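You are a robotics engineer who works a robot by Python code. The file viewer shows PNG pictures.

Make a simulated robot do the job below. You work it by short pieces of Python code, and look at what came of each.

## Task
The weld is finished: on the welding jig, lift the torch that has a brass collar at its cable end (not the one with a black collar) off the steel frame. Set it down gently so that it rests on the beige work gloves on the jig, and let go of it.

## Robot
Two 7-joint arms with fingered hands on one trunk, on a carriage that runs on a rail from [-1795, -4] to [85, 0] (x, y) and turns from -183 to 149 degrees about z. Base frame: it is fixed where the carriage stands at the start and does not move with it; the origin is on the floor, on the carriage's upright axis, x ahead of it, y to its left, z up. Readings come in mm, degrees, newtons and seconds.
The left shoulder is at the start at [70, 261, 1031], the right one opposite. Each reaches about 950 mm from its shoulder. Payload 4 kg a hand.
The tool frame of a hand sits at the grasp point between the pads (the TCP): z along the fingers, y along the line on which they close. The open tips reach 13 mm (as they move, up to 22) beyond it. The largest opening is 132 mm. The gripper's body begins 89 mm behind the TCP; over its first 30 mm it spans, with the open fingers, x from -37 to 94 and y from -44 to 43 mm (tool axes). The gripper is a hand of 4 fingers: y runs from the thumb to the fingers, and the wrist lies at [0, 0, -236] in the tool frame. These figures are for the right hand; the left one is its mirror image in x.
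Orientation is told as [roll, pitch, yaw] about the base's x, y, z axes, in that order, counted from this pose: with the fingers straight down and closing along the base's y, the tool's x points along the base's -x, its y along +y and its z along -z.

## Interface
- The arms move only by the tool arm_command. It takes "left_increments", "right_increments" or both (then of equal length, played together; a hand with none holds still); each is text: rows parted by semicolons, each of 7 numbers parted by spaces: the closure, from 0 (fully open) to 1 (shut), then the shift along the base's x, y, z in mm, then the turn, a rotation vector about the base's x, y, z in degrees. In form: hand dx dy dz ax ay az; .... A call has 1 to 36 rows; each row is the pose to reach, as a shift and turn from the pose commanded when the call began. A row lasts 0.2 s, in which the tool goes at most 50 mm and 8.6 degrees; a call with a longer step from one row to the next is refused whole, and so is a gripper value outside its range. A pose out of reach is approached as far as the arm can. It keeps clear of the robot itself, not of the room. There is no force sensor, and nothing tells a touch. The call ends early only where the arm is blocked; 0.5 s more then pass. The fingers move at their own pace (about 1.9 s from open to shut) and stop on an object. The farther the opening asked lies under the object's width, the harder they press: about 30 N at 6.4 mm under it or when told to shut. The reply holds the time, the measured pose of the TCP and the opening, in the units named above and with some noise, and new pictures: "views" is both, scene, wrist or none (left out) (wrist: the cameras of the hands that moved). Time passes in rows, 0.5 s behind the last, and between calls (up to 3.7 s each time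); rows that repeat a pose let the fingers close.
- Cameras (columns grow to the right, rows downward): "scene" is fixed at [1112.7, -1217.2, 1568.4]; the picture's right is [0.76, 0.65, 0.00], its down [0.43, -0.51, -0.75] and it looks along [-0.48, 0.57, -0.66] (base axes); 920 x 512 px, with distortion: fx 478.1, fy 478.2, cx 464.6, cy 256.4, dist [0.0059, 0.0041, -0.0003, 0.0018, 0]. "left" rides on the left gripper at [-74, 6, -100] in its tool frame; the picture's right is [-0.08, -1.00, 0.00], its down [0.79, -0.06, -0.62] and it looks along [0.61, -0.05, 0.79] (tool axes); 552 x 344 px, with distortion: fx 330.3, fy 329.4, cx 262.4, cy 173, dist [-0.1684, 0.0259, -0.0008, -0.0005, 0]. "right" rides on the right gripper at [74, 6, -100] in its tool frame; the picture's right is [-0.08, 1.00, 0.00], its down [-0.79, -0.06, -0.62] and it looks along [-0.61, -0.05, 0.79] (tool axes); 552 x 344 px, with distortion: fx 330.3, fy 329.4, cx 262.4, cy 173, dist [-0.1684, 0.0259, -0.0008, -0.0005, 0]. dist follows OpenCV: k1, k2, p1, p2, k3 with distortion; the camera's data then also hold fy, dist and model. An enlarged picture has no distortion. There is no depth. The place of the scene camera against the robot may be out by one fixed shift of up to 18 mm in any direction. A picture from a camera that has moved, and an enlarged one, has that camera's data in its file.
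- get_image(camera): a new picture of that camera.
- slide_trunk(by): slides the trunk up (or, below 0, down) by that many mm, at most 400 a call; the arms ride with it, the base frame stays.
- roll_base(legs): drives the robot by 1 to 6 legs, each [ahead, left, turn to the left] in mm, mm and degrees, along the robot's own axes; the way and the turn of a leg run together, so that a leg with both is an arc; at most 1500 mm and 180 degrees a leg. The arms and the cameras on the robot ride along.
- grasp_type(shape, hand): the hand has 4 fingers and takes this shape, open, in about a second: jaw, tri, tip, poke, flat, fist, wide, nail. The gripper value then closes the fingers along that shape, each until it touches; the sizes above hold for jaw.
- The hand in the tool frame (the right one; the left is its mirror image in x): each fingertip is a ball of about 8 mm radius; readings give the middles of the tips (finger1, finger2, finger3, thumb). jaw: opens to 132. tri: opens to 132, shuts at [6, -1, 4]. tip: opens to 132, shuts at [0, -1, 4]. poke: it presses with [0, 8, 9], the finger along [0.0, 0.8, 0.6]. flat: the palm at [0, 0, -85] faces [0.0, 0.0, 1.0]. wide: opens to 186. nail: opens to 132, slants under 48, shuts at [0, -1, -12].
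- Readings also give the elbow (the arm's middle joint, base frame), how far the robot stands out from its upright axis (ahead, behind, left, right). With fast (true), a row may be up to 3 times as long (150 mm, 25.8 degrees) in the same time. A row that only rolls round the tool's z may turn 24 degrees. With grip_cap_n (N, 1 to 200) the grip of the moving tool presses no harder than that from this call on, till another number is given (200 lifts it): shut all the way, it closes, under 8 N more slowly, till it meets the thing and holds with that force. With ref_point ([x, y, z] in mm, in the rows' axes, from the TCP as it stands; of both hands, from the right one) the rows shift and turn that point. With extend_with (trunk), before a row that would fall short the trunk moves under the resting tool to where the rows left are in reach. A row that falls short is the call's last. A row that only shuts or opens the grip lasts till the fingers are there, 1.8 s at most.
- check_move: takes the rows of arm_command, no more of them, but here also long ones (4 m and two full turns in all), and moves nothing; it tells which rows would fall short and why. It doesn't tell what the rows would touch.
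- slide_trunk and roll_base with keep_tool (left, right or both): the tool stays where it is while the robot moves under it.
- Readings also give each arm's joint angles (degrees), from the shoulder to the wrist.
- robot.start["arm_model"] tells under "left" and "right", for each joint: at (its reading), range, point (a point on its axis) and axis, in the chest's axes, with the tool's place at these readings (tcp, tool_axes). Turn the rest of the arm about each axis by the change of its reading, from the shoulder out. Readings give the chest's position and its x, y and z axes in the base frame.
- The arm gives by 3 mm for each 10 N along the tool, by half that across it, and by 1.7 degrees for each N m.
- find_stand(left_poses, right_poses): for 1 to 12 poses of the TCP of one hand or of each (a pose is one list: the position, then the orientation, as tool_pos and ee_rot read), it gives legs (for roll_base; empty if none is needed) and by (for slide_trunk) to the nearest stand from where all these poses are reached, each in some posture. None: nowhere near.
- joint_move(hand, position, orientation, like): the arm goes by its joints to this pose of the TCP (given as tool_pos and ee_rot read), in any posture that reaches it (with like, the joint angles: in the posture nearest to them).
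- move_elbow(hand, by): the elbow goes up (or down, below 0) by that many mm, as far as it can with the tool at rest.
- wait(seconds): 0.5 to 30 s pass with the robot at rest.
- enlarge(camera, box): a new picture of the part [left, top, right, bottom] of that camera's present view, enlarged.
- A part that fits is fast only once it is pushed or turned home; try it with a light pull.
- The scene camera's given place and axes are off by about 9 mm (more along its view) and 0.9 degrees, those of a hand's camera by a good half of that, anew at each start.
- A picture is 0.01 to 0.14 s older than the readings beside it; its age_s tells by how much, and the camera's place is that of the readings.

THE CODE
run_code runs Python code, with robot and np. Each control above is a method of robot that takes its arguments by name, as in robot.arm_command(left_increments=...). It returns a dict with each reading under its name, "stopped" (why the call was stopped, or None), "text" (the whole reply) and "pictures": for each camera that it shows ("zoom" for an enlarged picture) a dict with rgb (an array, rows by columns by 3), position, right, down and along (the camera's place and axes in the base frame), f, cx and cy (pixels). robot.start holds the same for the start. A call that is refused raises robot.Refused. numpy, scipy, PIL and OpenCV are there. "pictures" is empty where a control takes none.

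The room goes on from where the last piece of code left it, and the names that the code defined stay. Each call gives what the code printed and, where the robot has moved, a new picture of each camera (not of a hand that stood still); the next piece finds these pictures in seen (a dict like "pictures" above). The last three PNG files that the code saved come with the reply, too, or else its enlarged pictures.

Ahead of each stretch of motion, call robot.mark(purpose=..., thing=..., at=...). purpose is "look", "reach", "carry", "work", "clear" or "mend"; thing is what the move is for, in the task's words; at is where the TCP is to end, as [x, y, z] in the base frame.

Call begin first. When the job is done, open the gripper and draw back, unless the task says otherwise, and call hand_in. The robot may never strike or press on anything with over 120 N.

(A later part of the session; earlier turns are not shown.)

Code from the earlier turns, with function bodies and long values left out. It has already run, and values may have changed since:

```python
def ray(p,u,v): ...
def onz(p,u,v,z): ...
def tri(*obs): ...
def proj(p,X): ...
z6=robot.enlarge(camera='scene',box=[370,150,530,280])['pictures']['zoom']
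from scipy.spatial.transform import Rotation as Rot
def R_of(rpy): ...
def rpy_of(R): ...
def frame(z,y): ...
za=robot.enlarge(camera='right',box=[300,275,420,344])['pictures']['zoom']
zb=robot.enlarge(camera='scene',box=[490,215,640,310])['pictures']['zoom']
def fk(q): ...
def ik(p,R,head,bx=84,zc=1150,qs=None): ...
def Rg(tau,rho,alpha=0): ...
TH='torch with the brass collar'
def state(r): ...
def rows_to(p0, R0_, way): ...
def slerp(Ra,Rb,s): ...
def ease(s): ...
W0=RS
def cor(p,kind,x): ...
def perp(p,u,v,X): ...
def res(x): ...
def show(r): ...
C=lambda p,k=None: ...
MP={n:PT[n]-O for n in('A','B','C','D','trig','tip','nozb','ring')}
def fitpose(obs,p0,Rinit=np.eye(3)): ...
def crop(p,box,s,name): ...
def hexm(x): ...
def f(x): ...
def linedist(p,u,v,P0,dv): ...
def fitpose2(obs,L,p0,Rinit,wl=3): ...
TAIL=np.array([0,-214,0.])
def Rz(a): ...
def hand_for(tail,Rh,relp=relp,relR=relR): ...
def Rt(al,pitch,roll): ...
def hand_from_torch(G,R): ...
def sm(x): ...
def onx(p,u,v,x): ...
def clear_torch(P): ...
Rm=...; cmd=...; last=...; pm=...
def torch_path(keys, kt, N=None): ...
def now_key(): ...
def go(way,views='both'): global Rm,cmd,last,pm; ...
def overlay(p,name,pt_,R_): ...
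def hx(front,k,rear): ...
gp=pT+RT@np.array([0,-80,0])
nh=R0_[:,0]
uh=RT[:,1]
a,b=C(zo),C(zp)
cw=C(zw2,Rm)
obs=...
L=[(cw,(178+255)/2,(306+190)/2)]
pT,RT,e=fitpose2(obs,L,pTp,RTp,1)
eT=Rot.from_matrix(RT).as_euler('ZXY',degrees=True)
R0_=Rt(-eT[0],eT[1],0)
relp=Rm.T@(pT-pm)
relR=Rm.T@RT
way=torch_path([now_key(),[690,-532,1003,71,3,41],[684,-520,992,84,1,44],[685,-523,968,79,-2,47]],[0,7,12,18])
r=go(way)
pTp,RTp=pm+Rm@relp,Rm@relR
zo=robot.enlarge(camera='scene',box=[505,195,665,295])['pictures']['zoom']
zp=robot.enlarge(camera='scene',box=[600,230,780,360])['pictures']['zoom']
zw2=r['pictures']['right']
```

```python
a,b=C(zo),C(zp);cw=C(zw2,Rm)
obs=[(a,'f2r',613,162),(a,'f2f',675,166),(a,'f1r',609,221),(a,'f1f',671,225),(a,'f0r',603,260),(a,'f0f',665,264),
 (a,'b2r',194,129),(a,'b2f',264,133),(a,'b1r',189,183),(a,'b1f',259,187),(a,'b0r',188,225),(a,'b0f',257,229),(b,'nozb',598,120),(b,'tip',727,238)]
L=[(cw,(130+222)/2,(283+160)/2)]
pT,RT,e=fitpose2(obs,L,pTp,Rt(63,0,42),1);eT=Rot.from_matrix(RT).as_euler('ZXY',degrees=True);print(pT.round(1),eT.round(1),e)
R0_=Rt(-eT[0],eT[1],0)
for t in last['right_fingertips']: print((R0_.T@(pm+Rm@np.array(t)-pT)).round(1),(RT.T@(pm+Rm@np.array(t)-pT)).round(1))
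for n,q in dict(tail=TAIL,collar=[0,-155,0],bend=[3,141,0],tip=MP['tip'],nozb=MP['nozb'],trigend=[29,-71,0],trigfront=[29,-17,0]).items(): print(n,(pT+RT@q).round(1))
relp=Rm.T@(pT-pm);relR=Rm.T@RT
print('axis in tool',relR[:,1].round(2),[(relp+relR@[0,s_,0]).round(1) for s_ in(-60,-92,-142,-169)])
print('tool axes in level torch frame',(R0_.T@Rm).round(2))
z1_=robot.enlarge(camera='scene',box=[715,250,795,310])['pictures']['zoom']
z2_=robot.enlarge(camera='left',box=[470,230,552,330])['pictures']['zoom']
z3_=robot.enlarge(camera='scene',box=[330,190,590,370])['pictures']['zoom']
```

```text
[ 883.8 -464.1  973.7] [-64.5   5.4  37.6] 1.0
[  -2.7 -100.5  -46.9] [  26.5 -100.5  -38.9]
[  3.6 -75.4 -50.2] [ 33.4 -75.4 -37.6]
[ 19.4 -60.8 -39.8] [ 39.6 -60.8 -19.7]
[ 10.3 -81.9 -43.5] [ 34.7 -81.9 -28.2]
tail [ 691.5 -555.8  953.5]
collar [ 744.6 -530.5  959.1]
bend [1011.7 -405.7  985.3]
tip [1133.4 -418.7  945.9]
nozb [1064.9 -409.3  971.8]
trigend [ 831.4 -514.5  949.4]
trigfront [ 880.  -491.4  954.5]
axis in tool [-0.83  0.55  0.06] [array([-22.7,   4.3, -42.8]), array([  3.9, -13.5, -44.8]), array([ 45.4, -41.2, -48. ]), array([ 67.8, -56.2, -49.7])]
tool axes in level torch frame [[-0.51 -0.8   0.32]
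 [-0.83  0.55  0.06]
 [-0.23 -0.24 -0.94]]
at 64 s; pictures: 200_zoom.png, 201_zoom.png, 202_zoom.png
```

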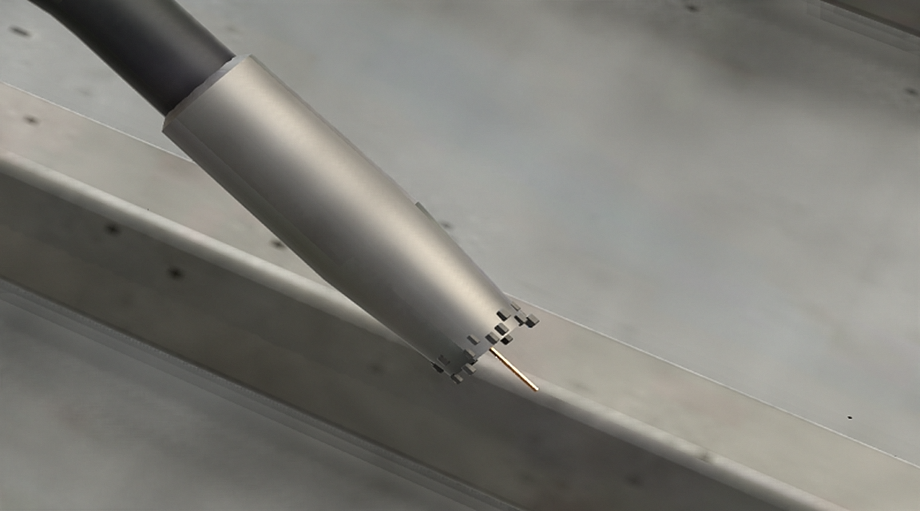

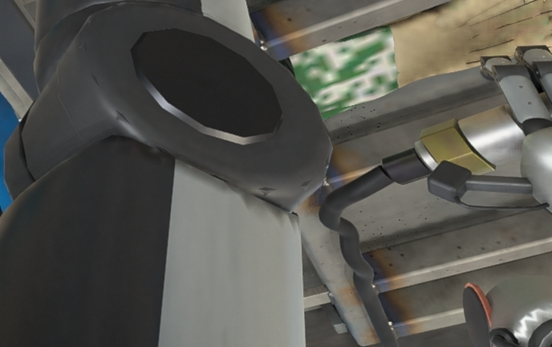

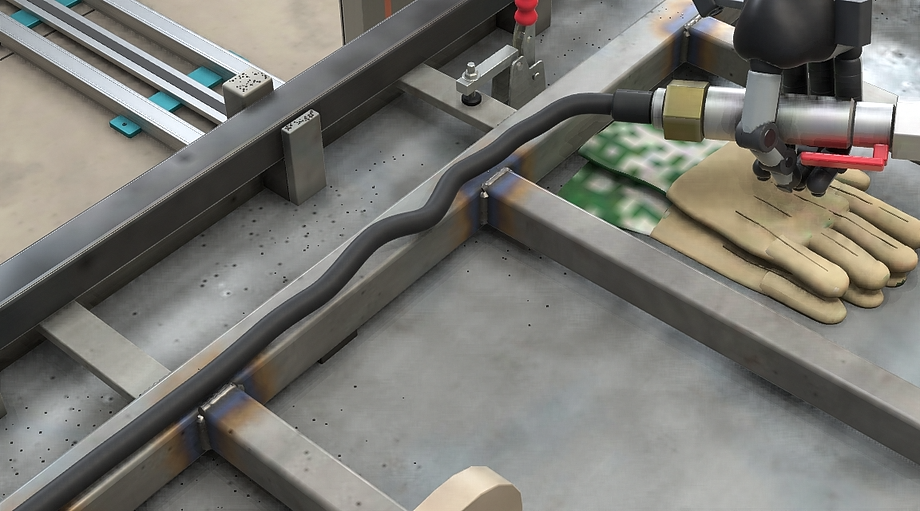

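```python
robot.mark(purpose='carry',thing=TH,at=[818,-500,902])
way=torch_path([now_key(),[684,-522,957,80,4.5,38],[682,-503,958,93,4,38],[687,-522,954,83,3.5,38],[691,-537,951,74,3,38]],[0,5,10,14,18])
print([round(min((w_[1]+w_[2]@np.array(t))[2] for t in last['right_fingertips'])-10) for w_ in way])
r=go(way)
pTp,RTp=pm+Rm@relp,Rm@relR
zo=robot.enlarge(camera='scene',box=[505,195,665,295])['pictures']['zoom']
zp=robot.enlarge(camera='scene',box=[600,230,780,360])['pictures']['zoom']
zw2=r['pictures']['right']
overlay(zo,'zo.png',pTp,RTp);overlay(zp,'zp.png',pTp,RTp)
```

```text
[909, 910, 910, 910, 910, 911, 911, 911, 911, 910, 909, 908, 907, 905, 903, 902, 901, 901]
stopped None
right_tool_pos [825.1, -503.8, 914.0]
right_ee_rot [-12.4, -15.4, -16.6]
right_gripper_width 1.5
right_fingertips [[23.1, -5.0, -1.9], [-0.8, 6.0, 5.0], [-23.2, -2.0, 2.4], [-0.2, -4.8, 0.3]]
right_joint angles [124.2, 42.5, 97.0, 100.2, 82.3, 40.9, 12.0]
chest position [83.6, -0.9, 1154.1]
tips [array([ 801.7, -501.5,  910.7]), array([ 828.8, -499.9,  908.3]), array([ 846.3, -512.7,  918.3]), array([ 823.7, -508.4,  914.8])]
[[0.6697, 0.7427, -0.0002], [-0.7427, 0.6697, 0.0014], [0.0011, -0.0008, 1.0]]
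sag [-0.2 -2.1 -2.2] [-1.13 -0.11  1.45]
at 68 s; pictures: scene, right, zo.png, zp.png
```

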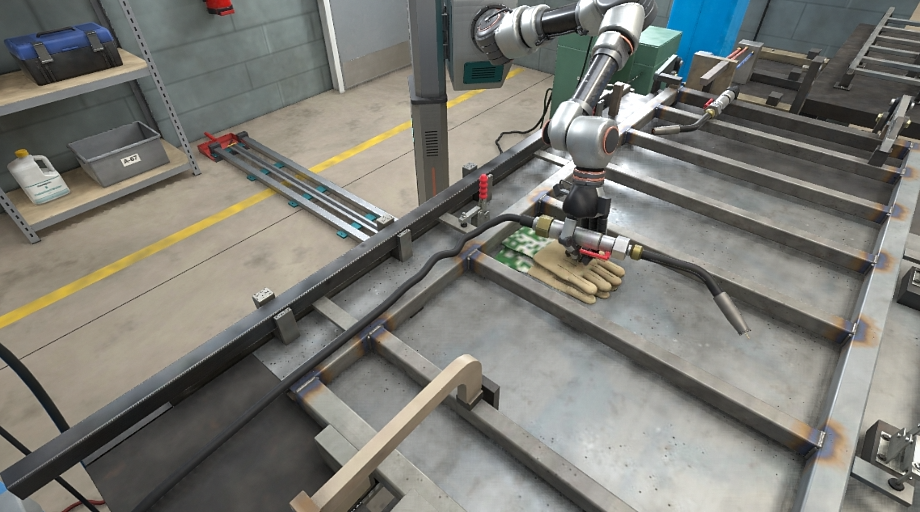

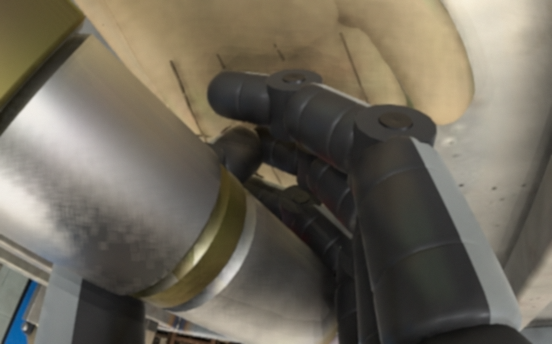

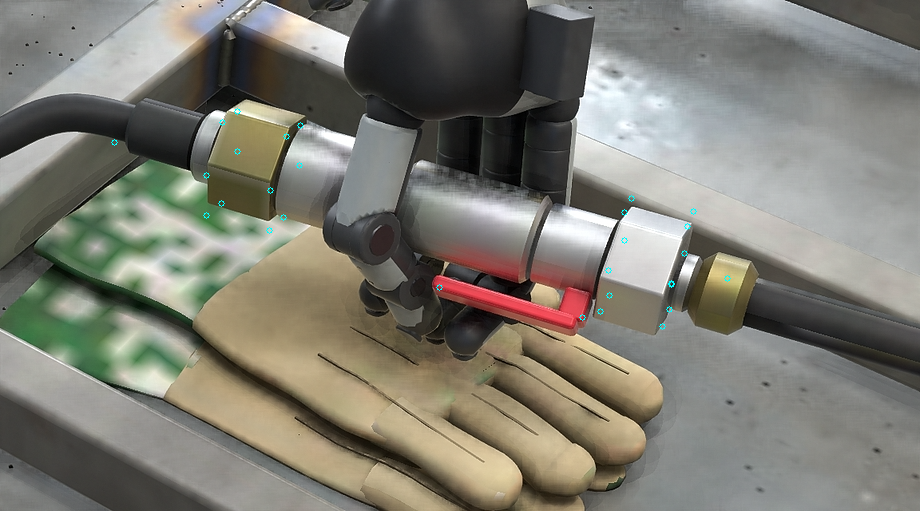

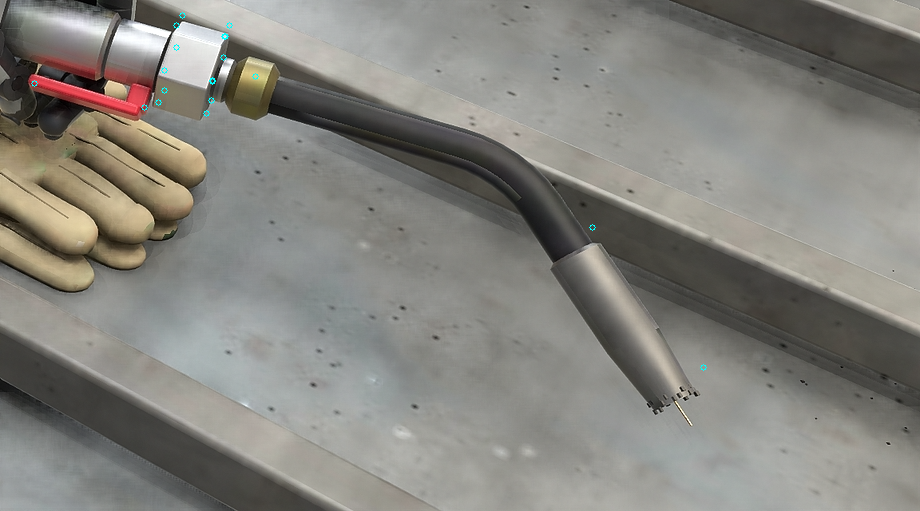

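```python
a,b=C(zo),C(zp);cw=C(zw2,Rm)
obs=[(a,'f2r',621,226),(a,'f2f',683,245),(a,'f1r',604,286),(a,'f1f',666,305),(a,'f0r',594,316),(a,'f0f',655,335),
 (a,'b2r',226,110),(a,'b2f',291,130),(a,'b1r',209,164),(a,'b1f',273,184),(a,'b0r',207,200),(a,'b0f',271,219),(b,'nozb',578,258),(b,'tip',674,400)]
L=[(cw,(136+222)/2,(296+160)/2)]
pT,RT,e=fitpose2(obs,L,pTp,RTp,1);eT=Rot.from_matrix(RT).as_euler('ZXY',degrees=True);print(pT.round(1),eT.round(1),e)
R0_=Rt(-eT[0],eT[1],0)
for t in last['right_fingertips']: print((R0_.T@(pm+Rm@np.array(t)-pT)).round(1),(RT.T@(pm+Rm@np.array(t)-pT)).round(1))
for n,q in dict(tail=TAIL,collar=[0,-155,0],grasp=[0,-80,0],bend=[3,141,0],tip=MP['tip'],nozb=MP['nozb'],trigend=[29,-71,0],trigfront=[29,-17,0]).items(): print(n,(pT+RT@q).round(1))
relp=Rm.T@(pT-pm);relR=Rm.T@RT
print('axis in tool',relR[:,1].round(2),[(relp+relR@[0,s_,0]).round(1) for s_ in(-60,-92,-142,-169)])
print('tool axes in level torch frame',(R0_.T@Rm).round(2))
z1_=robot.enlarge(camera='right',box=[400,90,552,230])['pictures']['zoom']
z2_=robot.enlarge(camera='scene',box=[610,240,700,300])['pictures']['zoom']
```

```text
[ 897.6 -479.3  958.7] [-76.9   0.   46. ] 1.0
[ -0.1 -98.4 -48. ] [ 34.4 -98.4 -33.4]
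[  4.5 -71.7 -50.4] [ 39.4 -71.7 -31.8]
[ 20.9 -57.5 -40.4] [ 43.6 -57.5 -13. ]
[ 11.6 -78.6 -43.9] [ 39.6 -78.6 -22.2]
tail [ 689.2 -527.8  958.6]
collar [ 746.6 -514.4  958.6]
grasp [ 819.7 -497.4  958.7]
bend [1035.4 -449.3  956.7]
tip [1145.7 -481.4  898.8]
nozb [1084.5 -461.8  935.3]
trigend [ 833.  -515.   937.8]
trigfront [ 885.6 -502.8  937.9]
axis in tool [-0.84  0.53  0.12] [array([-21.8,   5.5, -42.5]), array([  5. , -11.6, -46.3]), array([ 46.8, -38.2, -52.2]), array([ 69.5, -52.6, -55.4])]
tool axes in level torch frame [[-0.48 -0.82  0.32]
 [-0.84  0.53  0.12]
 [-0.26 -0.21 -0.94]]
at 68 s; pictures: 208_zoom.png, 209_zoom.png
```

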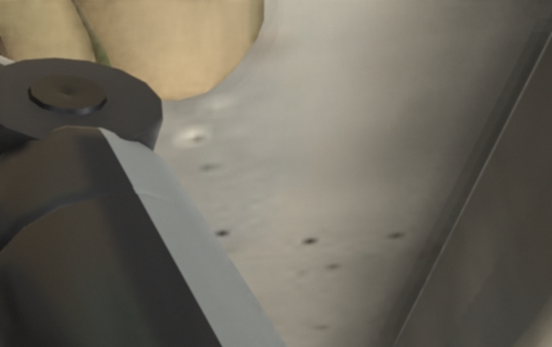

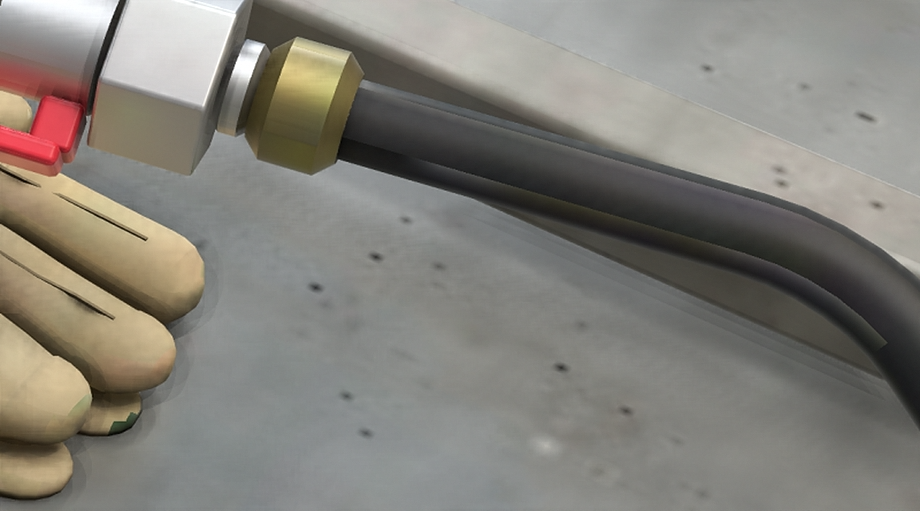

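```python
for s_,w_ in [((315,287),(223,233)),((376,257),(310,241)),((406,219),(396,235)),((438,266),(333,267))]:
    print(tri((C(z2_),*s_),(C(z1_,Rm),*w_)))
```

```text
(array([ 928.1, -424.3,  867.7]), [0.4, 0.4])
(array([ 935. , -404.5,  867.7]), [0.5, 0.5])
(array([ 934.9, -386.9,  867.8]), [0.6, 0.6])
(array([ 948.3, -398. ,  867.9]), [0.4, 0.4])
at 68 s; pictures: none, as the robot has not moved
```

```python
robot.mark(purpose='carry',thing=TH,at=[822,-503,910])
gp=pT+RT@np.array([0,-80,0]);nh=R0_[:,0]
way=[]
for s in (0.15,0.45,0.8,1.0):
    M=Rot.from_rotvec(nh*np.radians(-3.0*s)).as_matrix()
    way.append((1.0,gp+M@(cmd[0]-gp)+np.array([-1,0,-3.5])*s,M@cmd[1]))
for c_ in (0.96,0.93,0.90,0.87,0.84):
    way.append((c_,way[3][1],way[3][2]))
r=go(way)
zo=robot.enlarge(camera='scene',box=[505,195,665,295])['pictures']['zoom']
zp=robot.enlarge(camera='scene',box=[600,230,780,360])['pictures']['zoom']
zw2=r['pictures']['right']
```

```text
stopped None
right_tool_pos [820.5, -505.3, 909.3]
right_ee_rot [-13.7, -12.6, -15.6]
right_gripper_width 20.4
right_fingertips [[22.7, 1.7, -0.4], [0.0, 8.8, 0.6], [-23.2, 22.0, 3.8], [0.1, -14.4, -0.2]]
right_joint angles [121.9, 43.0, 97.1, 98.4, 78.7, 42.2, 14.7]
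chest position [83.1, -1.5, 1154.1]
tips [array([ 799.6, -497.7,  904.3]), array([ 823.3, -497.4,  906.7]), array([ 849.7, -492.2,  905.7]), array([ 815.9, -518.5,  912.8])]
[[0.6698, 0.7425, 0.0005], [-0.7425, 0.6698, 0.0014], [0.0007, -0.0013, 1.0]]
sag [-1.7 -3.1 -3.2] [-0.79  0.02  2.18]
at 71 s; pictures: scene, right, 212_zoom.png, 213_zoom.png
```

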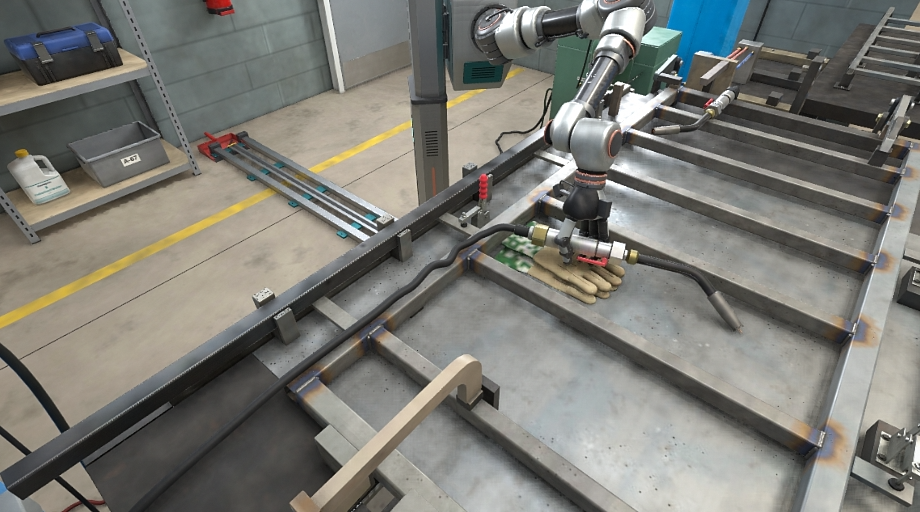

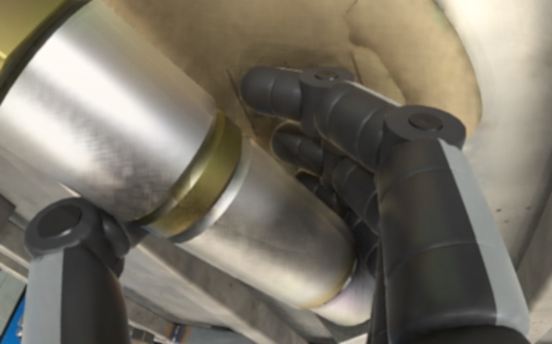

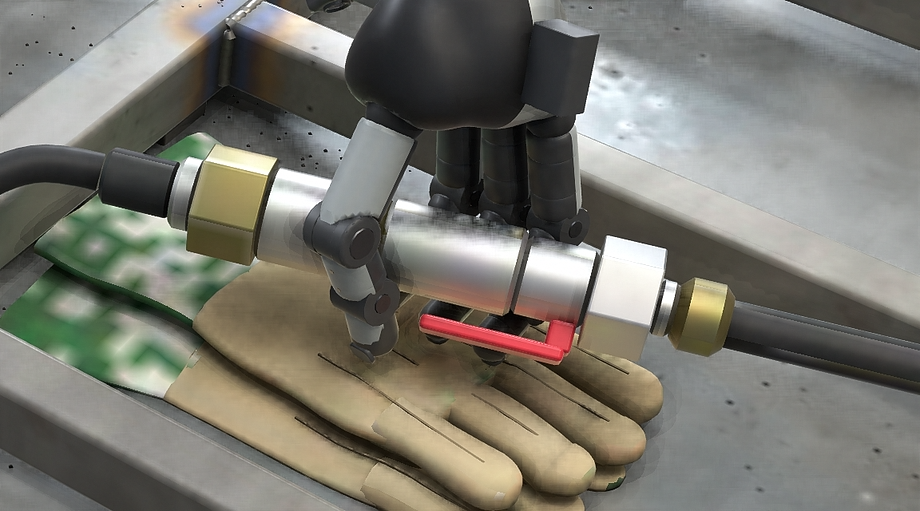

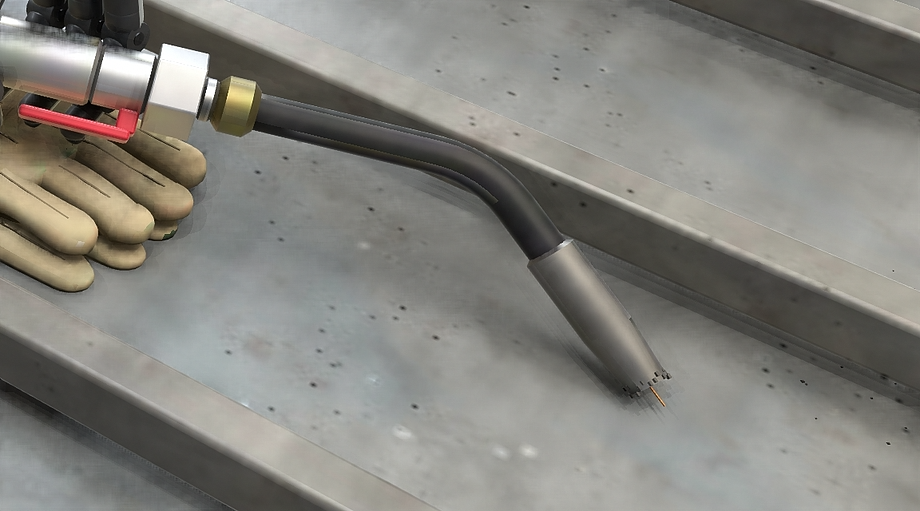

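```python
a,b=C(zo),C(zp);cw=C(zw2,Rm)
obs=[(a,'f2r',603,264),(a,'f2f',664,279),(a,'f1r',588,314),(a,'f1f',649,329),(a,'f0r',579,347),(a,'f0f',640,362),
 (a,'b2r',204,162),(a,'b2f',268,176),(a,'b1r',188,216),(a,'b1f',252,230),(a,'b0r',186,250),(a,'b0f',249,265),(b,'nozb',552,255),(b,'tip',647,384)]
L=[(cw,(142+222)/2,(228+110)/2)]
pT,RT,e=fitpose2(obs,L,pT,RT,1);eT=Rot.from_matrix(RT).as_euler('ZXY',degrees=True);print(pT.round(1),eT.round(1),e)
R0_=Rt(-eT[0],eT[1],0)
for t in last['right_fingertips']: print((R0_.T@(pm+Rm@np.array(t)-pT)).round(1),(RT.T@(pm+Rm@np.array(t)-pT)).round(1))
for n,q in dict(tail=TAIL,collar=[0,-155,0],grasp=[0,-80,0],bend=[3,141,0],tip=MP['tip'],nozb=MP['nozb'],trigend=[29,-71,0],trigfront=[29,-17,0]).items(): print(n,(pT+RT@q).round(1))
relp=Rm.T@(pT-pm);relR=Rm.T@RT
print('axis in tool',relR[:,1].round(2),[(relp+relR@[0,s_,0]).round(1) for s_ in(-60,-92,-142,-169)])
print('tool axes in level torch frame',(R0_.T@Rm).round(2))
z3_=robot.enlarge(camera='scene',box=[400,190,580,320])['pictures']['zoom']
```

```text
[ 889.9 -472.6  935.7] [-70.2  -1.6  46.7] 1.8
[ -7.  -92.5 -33.9] [ 19.9 -92.5 -28.4]
[  0.7 -70.2 -30.9] [ 23.  -70.2 -20.7]
[  4.8 -43.6 -31.2] [ 26.  -43.6 -17.9]
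[ 18.1 -84.5 -25.2] [ 30.8 -84.5  -4.1]
tail [ 688.7 -545.2  941.5]
collar [ 744.1 -525.2  939.9]
grasp [ 814.7 -499.7  937.9]
bend [1023.1 -426.7  929.7]
tip [1134.5 -445.4  868.3]
nozb [1072.6 -433.2  906.8]
trigend [ 829.3 -515.6  916.5]
trigfront [ 880.1 -497.2  915.1]
axis in tool [-0.79  0.61  0.06] [array([-15.1,   9. , -28.3]), array([ 10.2, -10.6, -30.3]), array([ 49.6, -41.2, -33.3]), array([ 70.9, -57.7, -35. ])]
tool axes in level torch frame [[-0.57 -0.76  0.32]
 [-0.79  0.61  0.06]
 [-0.24 -0.21 -0.95]]
at 71 s; pictures: 215_zoom.png
```

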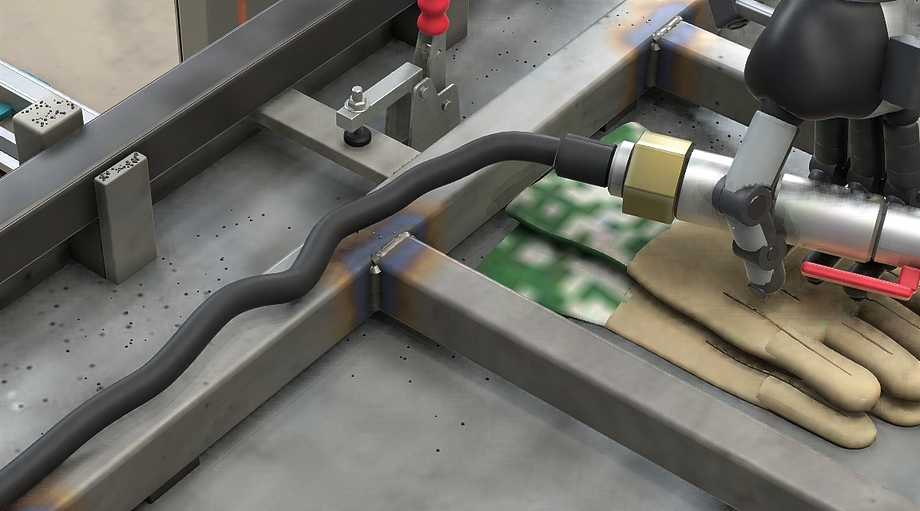

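```python
robot.mark(purpose='carry',thing=TH,at=[820,-516,911])
gp=pT+RT@np.array([0,-80,0])
way=[]
for s,c_ in [(0.2,0.84),(0.55,0.84),(0.85,0.815),(1,0.79),(1,0.765),(1,0.74),(1,0.715),(1,0.69)]:
    M=Rz(-3.5*s)
    way.append((c_,gp+M@(cmd[0]-gp)+np.array([1,-12,0])*s+[0,0,(0.84-c_)*14],M@cmd[1]))
r=go(way)
zo=robot.enlarge(camera='scene',box=[500,200,660,300])['pictures']['zoom']
zp=robot.enlarge(camera='scene',box=[600,230,780,360])['pictures']['zoom']
zw2=r['pictures']['right']
```

```text
stopped None
right_tool_pos [822.6, -515.6, 911.9]
right_ee_rot [-14.0, -12.1, -19.8]
right_gripper_width 36.5
right_fingertips [[23.3, 11.9, 1.6], [0.0, 19.0, 2.7], [-23.0, 34.8, 5.8], [1.0, -24.7, 1.5]]
right_joint angles [119.8, 44.2, 95.8, 95.2, 76.3, 44.8, 21.9]
chest position [83.7, 0.1, 1153.8]
tips [array([ 805.8, -497.7,  902.7]), array([ 830. , -499.4,  904.8]), array([ 857.5, -493.8,  903. ]), array([ 812.5, -537.8,  916.1])]
[[0.6694, 0.7429, -0.0006], [-0.7429, 0.6694, 0.0009], [0.0011, -0.0001, 1.0]]
sag [-0.4 -0.9 -2.7] [-0.89  0.65  1.42]
at 74 s; pictures: scene, right, 218_zoom.png, 219_zoom.png
```

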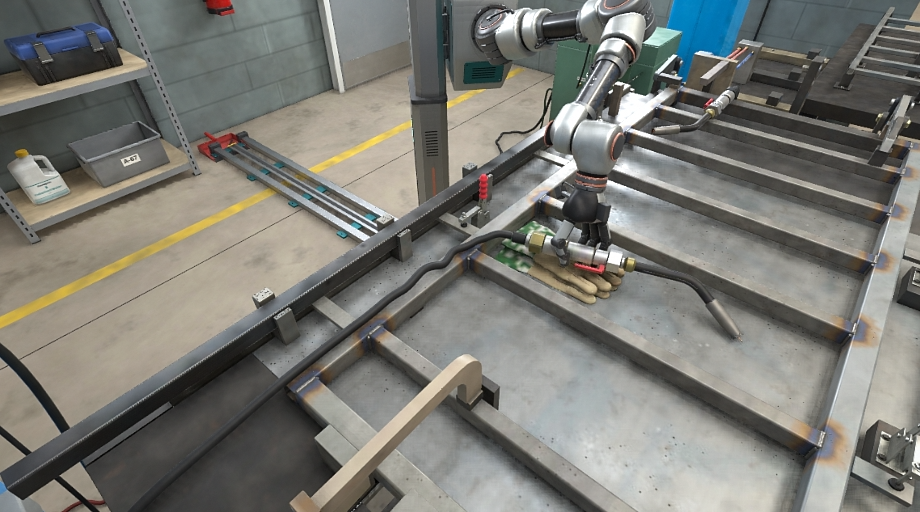

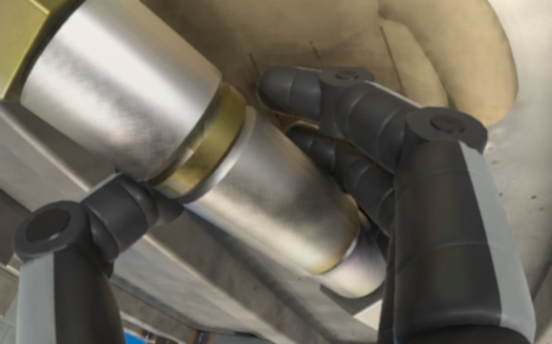

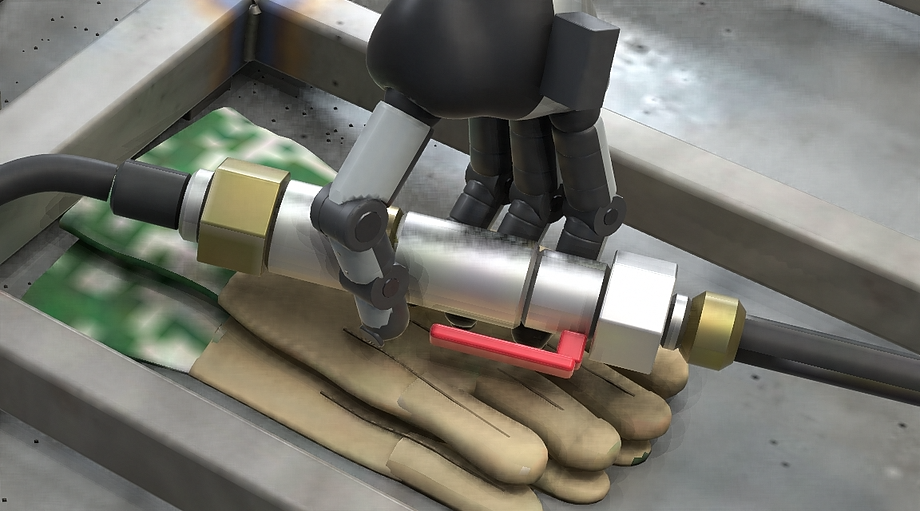

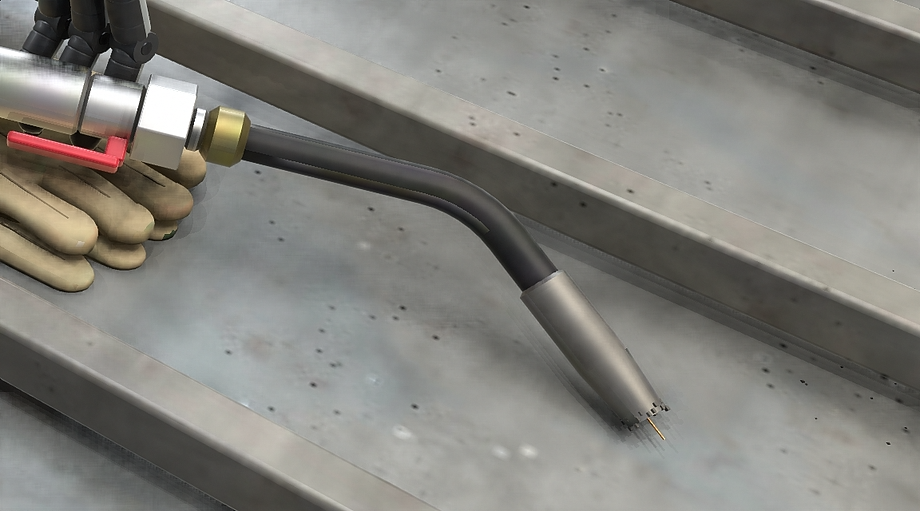

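```python
a,b=C(zo),C(zp);cw=C(zw2,Rm)
obs=[(a,'f2r',616,272),(a,'f2f',678,283),(a,'f1r',600,323),(a,'f1f',662,335),(a,'f0r',591,361),(a,'f0f',652,373),
 (a,'b2r',217,170),(a,'b2f',281,183),(a,'b1r',200,223),(a,'b1f',265,236),(a,'b0r',197,261),(a,'b0f',261,274),(b,'nozb',544,286),(b,'tip',645,415)]
L=[(cw,(150+222)/2,(180+82)/2),(cw,(320+360)/2,(273+228)/2)]
pT,RT,e=fitpose2(obs,L,pT,RT,1);eT=Rot.from_matrix(RT).as_euler('ZXY',degrees=True);print(pT.round(1),eT.round(1),e)
R0_=Rt(-eT[0],eT[1],0)
for t in last['right_fingertips']: print((R0_.T@(pm+Rm@np.array(t)-pT)).round(1),(RT.T@(pm+Rm@np.array(t)-pT)).round(1))
for n,q in dict(tail=TAIL,collar=[0,-155,0],grasp=[0,-80,0],bend=[3,141,0],tip=MP['tip'],nozb=MP['nozb'],trigend=[29,-71,0],trigfront=[29,-17,0]).items(): print(n,(pT+RT@q).round(1))
print('tool axes in level torch frame',(R0_.T@Rm).round(2))
```

```text
[ 892.6 -485.3  926.6] [-70.6  -1.1  40.3] 1.7
[-17.2 -85.5 -25.5] [  3.4 -85.5 -30.6]
[ -7.5 -63.3 -22.9] [  9.1 -63.3 -22.4]
[ -3.7 -35.5 -24.2] [ 12.9 -35.5 -20.9]
[ 22.9 -92.8 -12.2] [ 25.4 -92.8   5.5]
tail [ 690.9 -556.5  930.6]
collar [ 746.5 -536.9  929.5]
grasp [ 817.2 -511.9  928.1]
bend [1026.3 -440.5  921.9]
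tip [1140.2 -465.7  868. ]
nozb [1076.8 -449.5  902.1]
trigend [ 832.7 -529.9  909.2]
trigfront [ 883.6 -511.9  908.1]
tool axes in level torch frame [[-0.62 -0.72  0.32]
 [-0.75  0.66  0.02]
 [-0.22 -0.22 -0.95]]
at 74 s; pictures: none, as the robot has not moved
```

```python
robot.mark(purpose='carry',thing=TH,at=[819,-507,915])
nh=R0_[:,0]
way=[]
for i in range(1,12):
    s=i/11
    way.append((0.69-0.286*s,cmd[0]-9*s*nh+[0,0,3.5*s],cmd[1]))
r=go(way)
zo=robot.enlarge(camera='scene',box=[500,200,660,300])['pictures']['zoom']
zp=robot.enlarge(camera='scene',box=[600,230,780,360])['pictures']['zoom']
zw2=r['pictures']['right']
```

```text
stopped None
right_tool_pos [817.4, -507.6, 923.7]
right_ee_rot [-13.4, -12.7, -20.3]
right_gripper_width 84.4
right_fingertips [[23.1, 45.1, 5.5], [0.9, 46.8, 4.9], [-23.3, 62.7, 3.6], [-0.2, -52.7, 2.7]]
right_joint angles [120.7, 42.6, 94.8, 97.2, 76.5, 45.3, 21.6]
chest position [80.4, -0.3, 1154.4]
tips [array([ 814.3, -461. ,  903.2]), array([ 835.2, -466.9,  908.3]), array([ 863.3, -460.4,  911.2]), array([ 797.6, -555.6,  933.1])]
[[0.6698, 0.7425, 0.001], [-0.7425, 0.6698, -0.0014], [-0.0017, 0.0002, 1.0]]
sag [-2.6 -1.4  5.6] [-0.55 -0.12  1.05]
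at 79 s; pictures: scene, right, left, 223_zoom.png, 224_zoom.png
```

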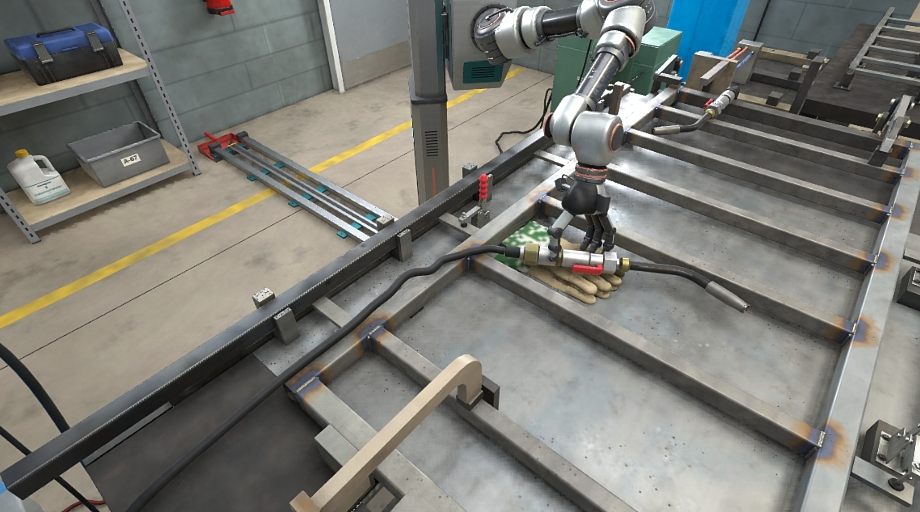

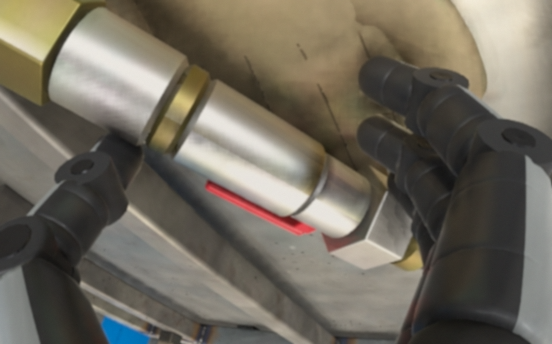

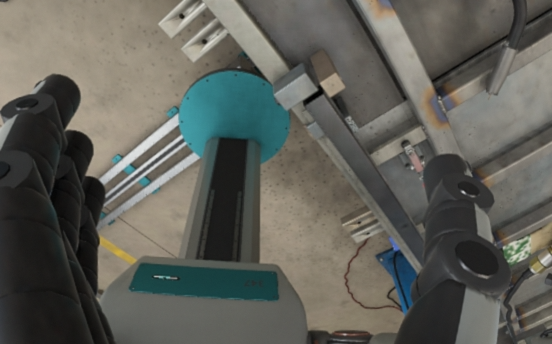

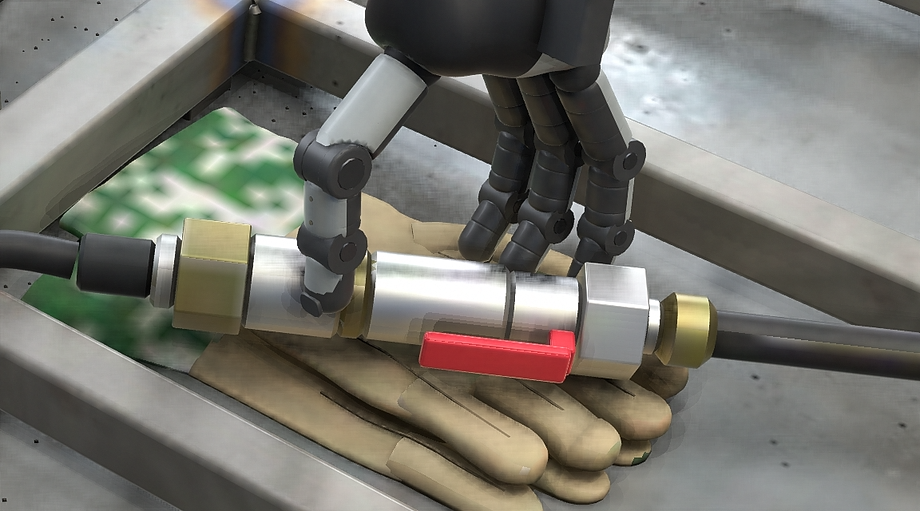

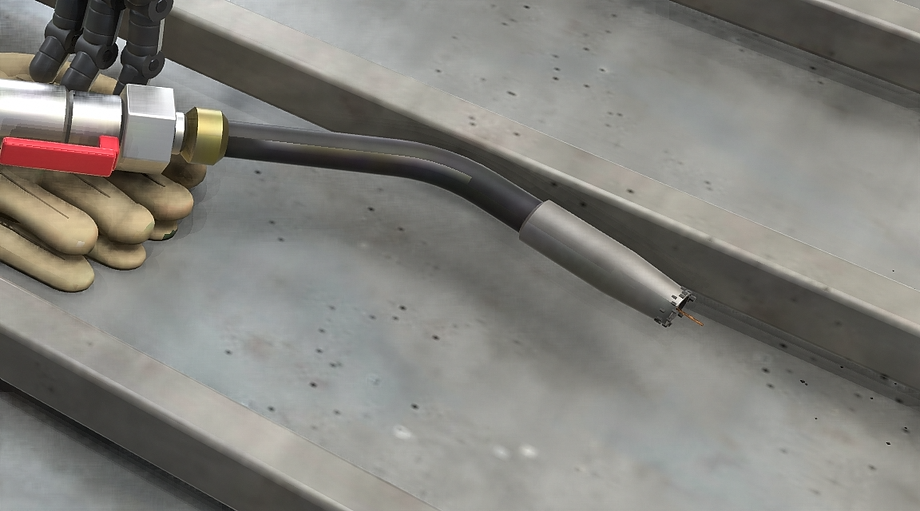

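```python
a,b=C(zo),C(zp);cw=C(zw2,Rm)
obs=[(a,'f2r',585,264),(a,'f2f',646,267),(a,'f1r',587,305),(a,'f1f',648,309),(a,'f0r',581,361),(a,'f0f',642,365),
 (a,'b2r',186,219),(a,'b2f',252,224),(a,'b1r',181,256),(a,'b1f',248,262),(a,'b0r',174,311),(a,'b0f',241,317),(b,'nozb',537,220),(b,'tip',678,307),(cw,'f1f',364,269),(cw,'f2f',397,261),(cw,'f2r',365,239),(cw,'f1r',329,250)]
L=[(cw,(150+190)/2,(142+64)/2),(cw,(295+325)/2,(215+152)/2)]
pT,RT,e=fitpose2(obs,L,pT,Rt(60,0,3),1);eT=Rot.from_matrix(RT).as_euler('ZXY',degrees=True);print(pT.round(1),eT.round(1),e)
R0_=Rt(-eT[0],eT[1],0)
for t in last['right_fingertips']: print((R0_.T@(pm+Rm@np.array(t)-pT)).round(1))
for n,q in dict(tail=TAIL,collar=[0,-155,0],grasp=[0,-80,0],com=[4,-45,0],bend=[3,141,0],b2=[14,160,0],tip=MP['tip'],nozb=MP['nozb'],trigend=[29,-71,0],trigfront=[29,-17,0]).items(): print(n,(pT+RT@q).round(1))
print('tool axes in level torch frame',(R0_.T@Rm).round(2))
z1_=robot.enlarge(camera='scene',box=[460,220,560,285])['pictures']['zoom']
z2_=robot.enlarge(camera='scene',box=[660,250,770,320])['pictures']['zoom']
z3_=robot.enlarge(camera='scene',box=[530,225,610,280])['pictures']['zoom']
```

```text
[ 882.3 -483.5  913.4] [-59.2  -0.8   2.3] 2.8
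[-54.1 -46.8 -10.8]
[-38.4 -31.9  -5.5]
[-29.5  -4.5  -2.2]
[  18.6 -110.    18.2]
tail [ 698.5 -592.9  916.3]
collar [ 749.2 -562.8  915.5]
grasp [ 813.6 -524.4  914.5]
com [ 845.7 -509.9  913.8]
bend [1005.  -413.9  911.3]
b2 [1027.  -413.7  910.6]
tip [1132.2 -432.   906.8]
nozb [1059.8 -418.1  911.2]
trigend [ 836.1 -544.7  913.2]
trigfront [ 882.5 -517.1  912.4]
tool axes in level torch frame [[-0.76 -0.57  0.31]
 [-0.61  0.79 -0.03]
 [-0.23 -0.22 -0.95]]
at 79 s; pictures: 226_zoom.png, 227_zoom.png, 228_zoom.png
```

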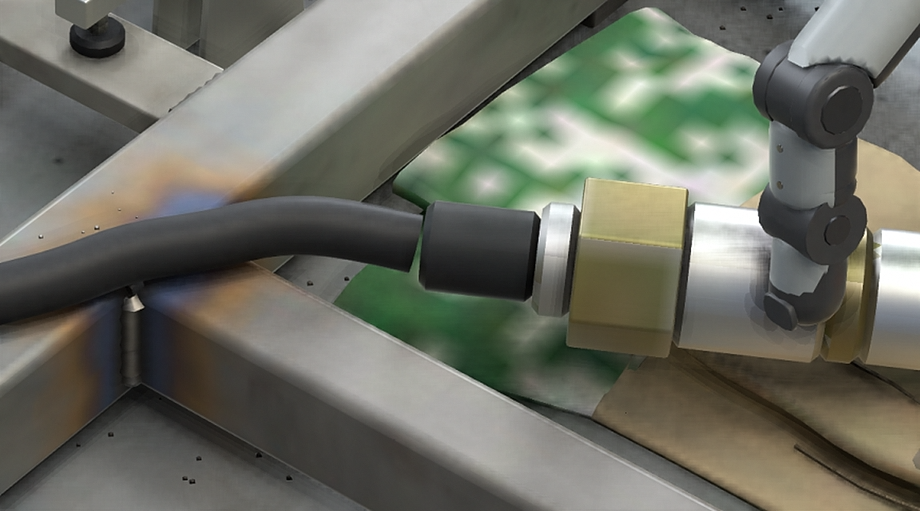

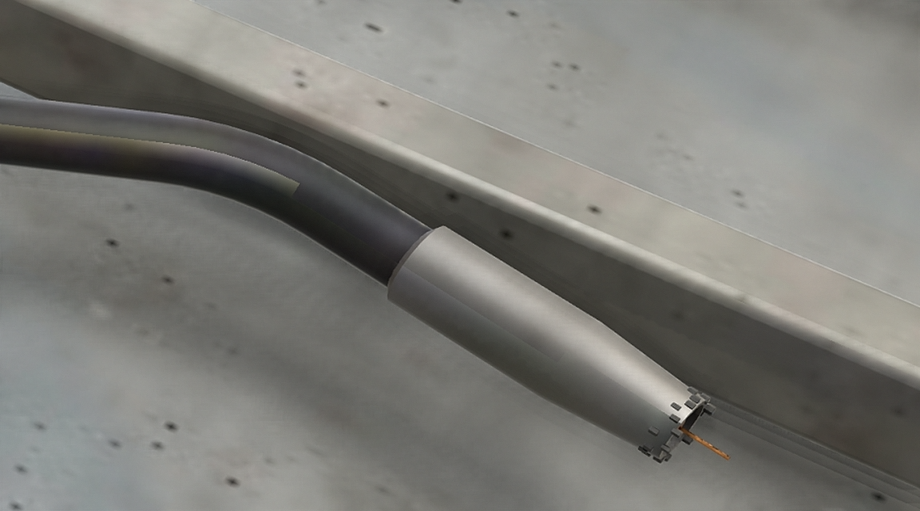

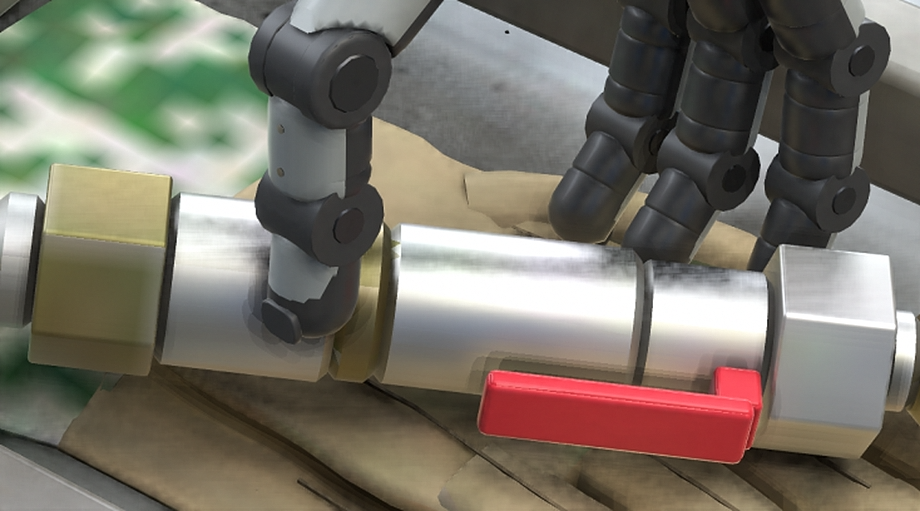

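```python
robot.mark(purpose='clear',thing=TH,at=[812,-495,975])
d=-cmd[1][:,2]
way=[(0.404,cmd[0]+d*s,cmd[1]) for s in (3,7,11,16,24,36,50,60)]
r=go(way)
zo=robot.enlarge(camera='scene',box=[500,200,660,300])['pictures']['zoom']
zp=robot.enlarge(camera='scene',box=[600,230,780,360])['pictures']['zoom']
zw2=r['pictures']['right']
overlay(zo,'zo.png',pT,RT);overlay(zp,'zp.png',pT,RT)
```

```text
stopped None
right_tool_pos [812.8, -490.2, 974.8]
right_ee_rot [-13.6, -12.9, -20.7]
right_gripper_width 76.4
right_fingertips [[23.2, 47.4, 4.3], [0.9, 46.8, 4.9], [-23.1, 47.2, 5.3], [-0.1, -48.0, 2.8]]
right_joint angles [123.4, 37.0, 89.0, 100.6, 73.0, 49.1, 23.6]
chest position [82.7, -1.1, 1153.6]
tips [array([ 810.8, -441.3,  954.7]), array([ 830.9, -449.7,  959.2]), array([ 853. , -457.7,  964.1]), array([ 794.4, -533.8,  983.2])]
[[0.6697, 0.7426, 0.0001], [-0.7426, 0.6697, 0.0001], [0.0, -0.0001, 1.0]]
sag [-0.4 -1.1 -0.4] [-0.8  -0.23  0.6 ]
at 82 s; pictures: scene, right, zo.png, zp.png
```

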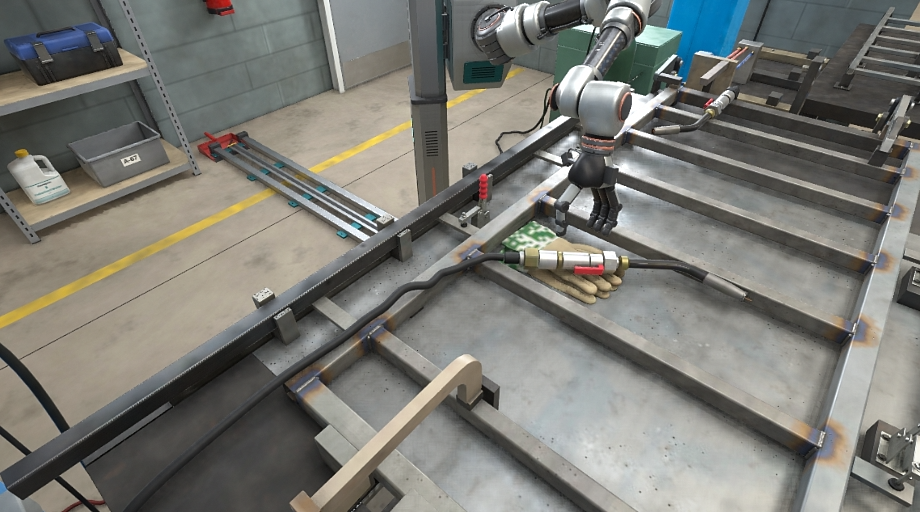

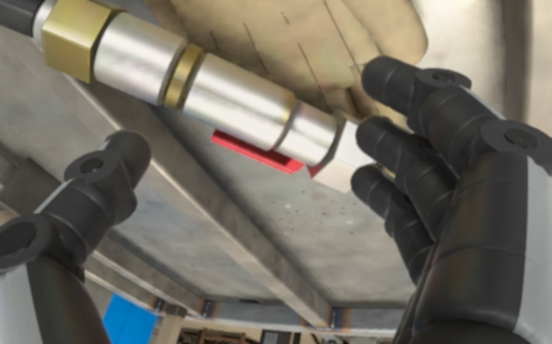

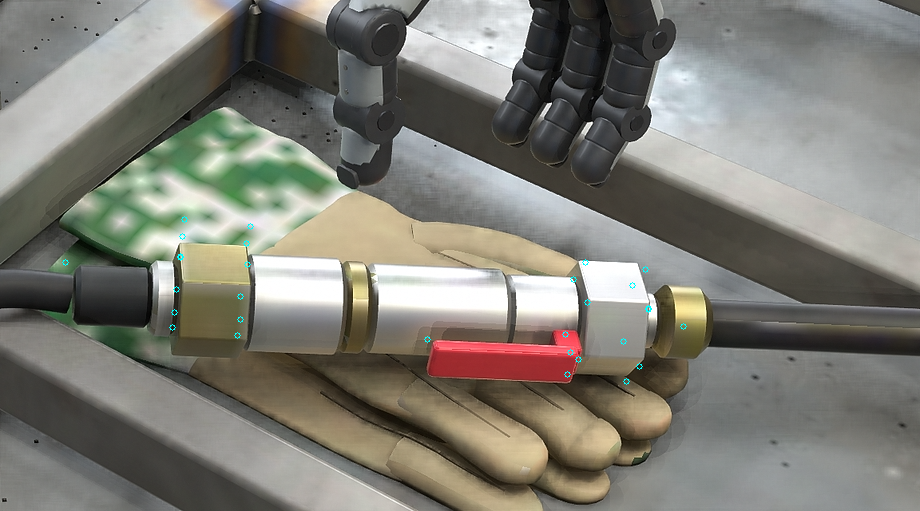

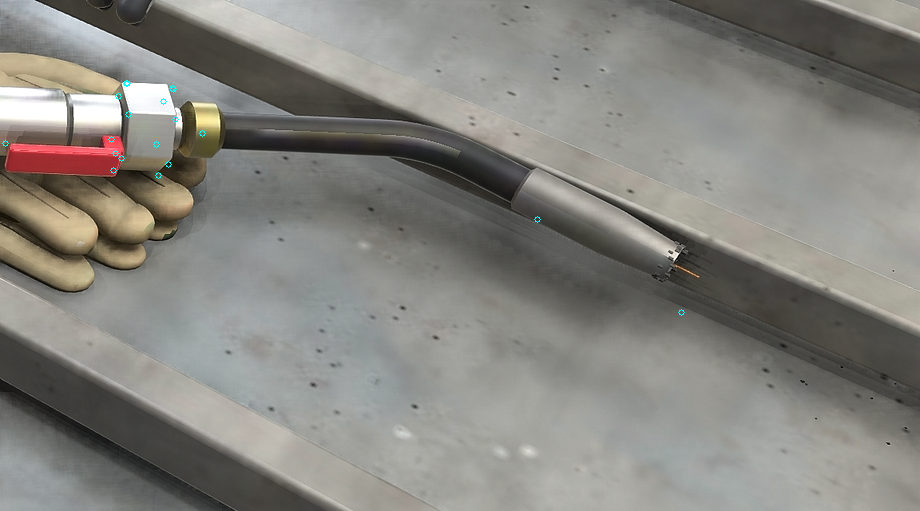

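```python
a,b=C(zo),C(zp);cw=C(zw2,Rm)
obs=[(a,'f2r',583,262),(a,'f2f',640,262),(a,'f1r',588,299),(a,'f1f',646,299),(a,'f0r',583,356),(a,'f0f',641,357),
 (a,'b2r',180,244),(a,'b2f',247,245),(a,'b1r',177,280),(a,'b1f',244,282),(a,'b0r',171,338),(a,'b0f',238,340),(b,'nozb',526,189),(b,'tip',670,261),(cw,'b1f',91,48),(cw,'b2f',113,13),(cw,'b1r',45,27)]
L=[(cw,(160+187)/2,(104+44)/2),(cw,(277+295)/2,(148+95)/2)]
pT,RT,e=fitpose2(obs,L,pT,Rt(55,0,2),1);eT=Rot.from_matrix(RT).as_euler('ZXY',degrees=True);print(pT.round(1),eT.round(1),e)
R0_=Rt(-eT[0],eT[1],0)
for n,q in dict(tail=TAIL,collar=[0,-155,0],grasp=[0,-80,0],com=[4,-45,0],bend=[3,141,0],b2=[14,160,0],tip=MP['tip'],nozb=MP['nozb'],trigend=[29,-71,0],trigfront=[29,-17,0]).items(): print(n,(pT+RT@q).round(1))
z1_=robot.enlarge(camera='scene',box=[440,220,560,298])['pictures']['zoom']
z2_=robot.enlarge(camera='scene',box=[660,245,770,315])['pictures']['zoom']
z3_=robot.enlarge(camera='scene',box=[100,200,560,512])['pictures']['zoom']
```

```text
[ 879.7 -481.8  911.3] [-54.9   0.3  -3.3] 10.2
tail [ 704.6 -604.8  910.3]
collar [ 752.9 -570.9  910.6]
grasp [ 814.3 -527.8  910.9]
com [ 845.2 -510.9  911.3]
bend [ 996.9 -403.2  912. ]
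b2 [1018.7 -401.3  912.8]
tip [1125.  -411.7  917.3]
nozb [1051.7 -403.1  915.9]
trigend [ 838.3 -546.3  912.6]
trigfront [ 882.4 -515.3  912.9]
at 82 s; pictures: 234_zoom.png, 235_zoom.png, 236_zoom.png
```

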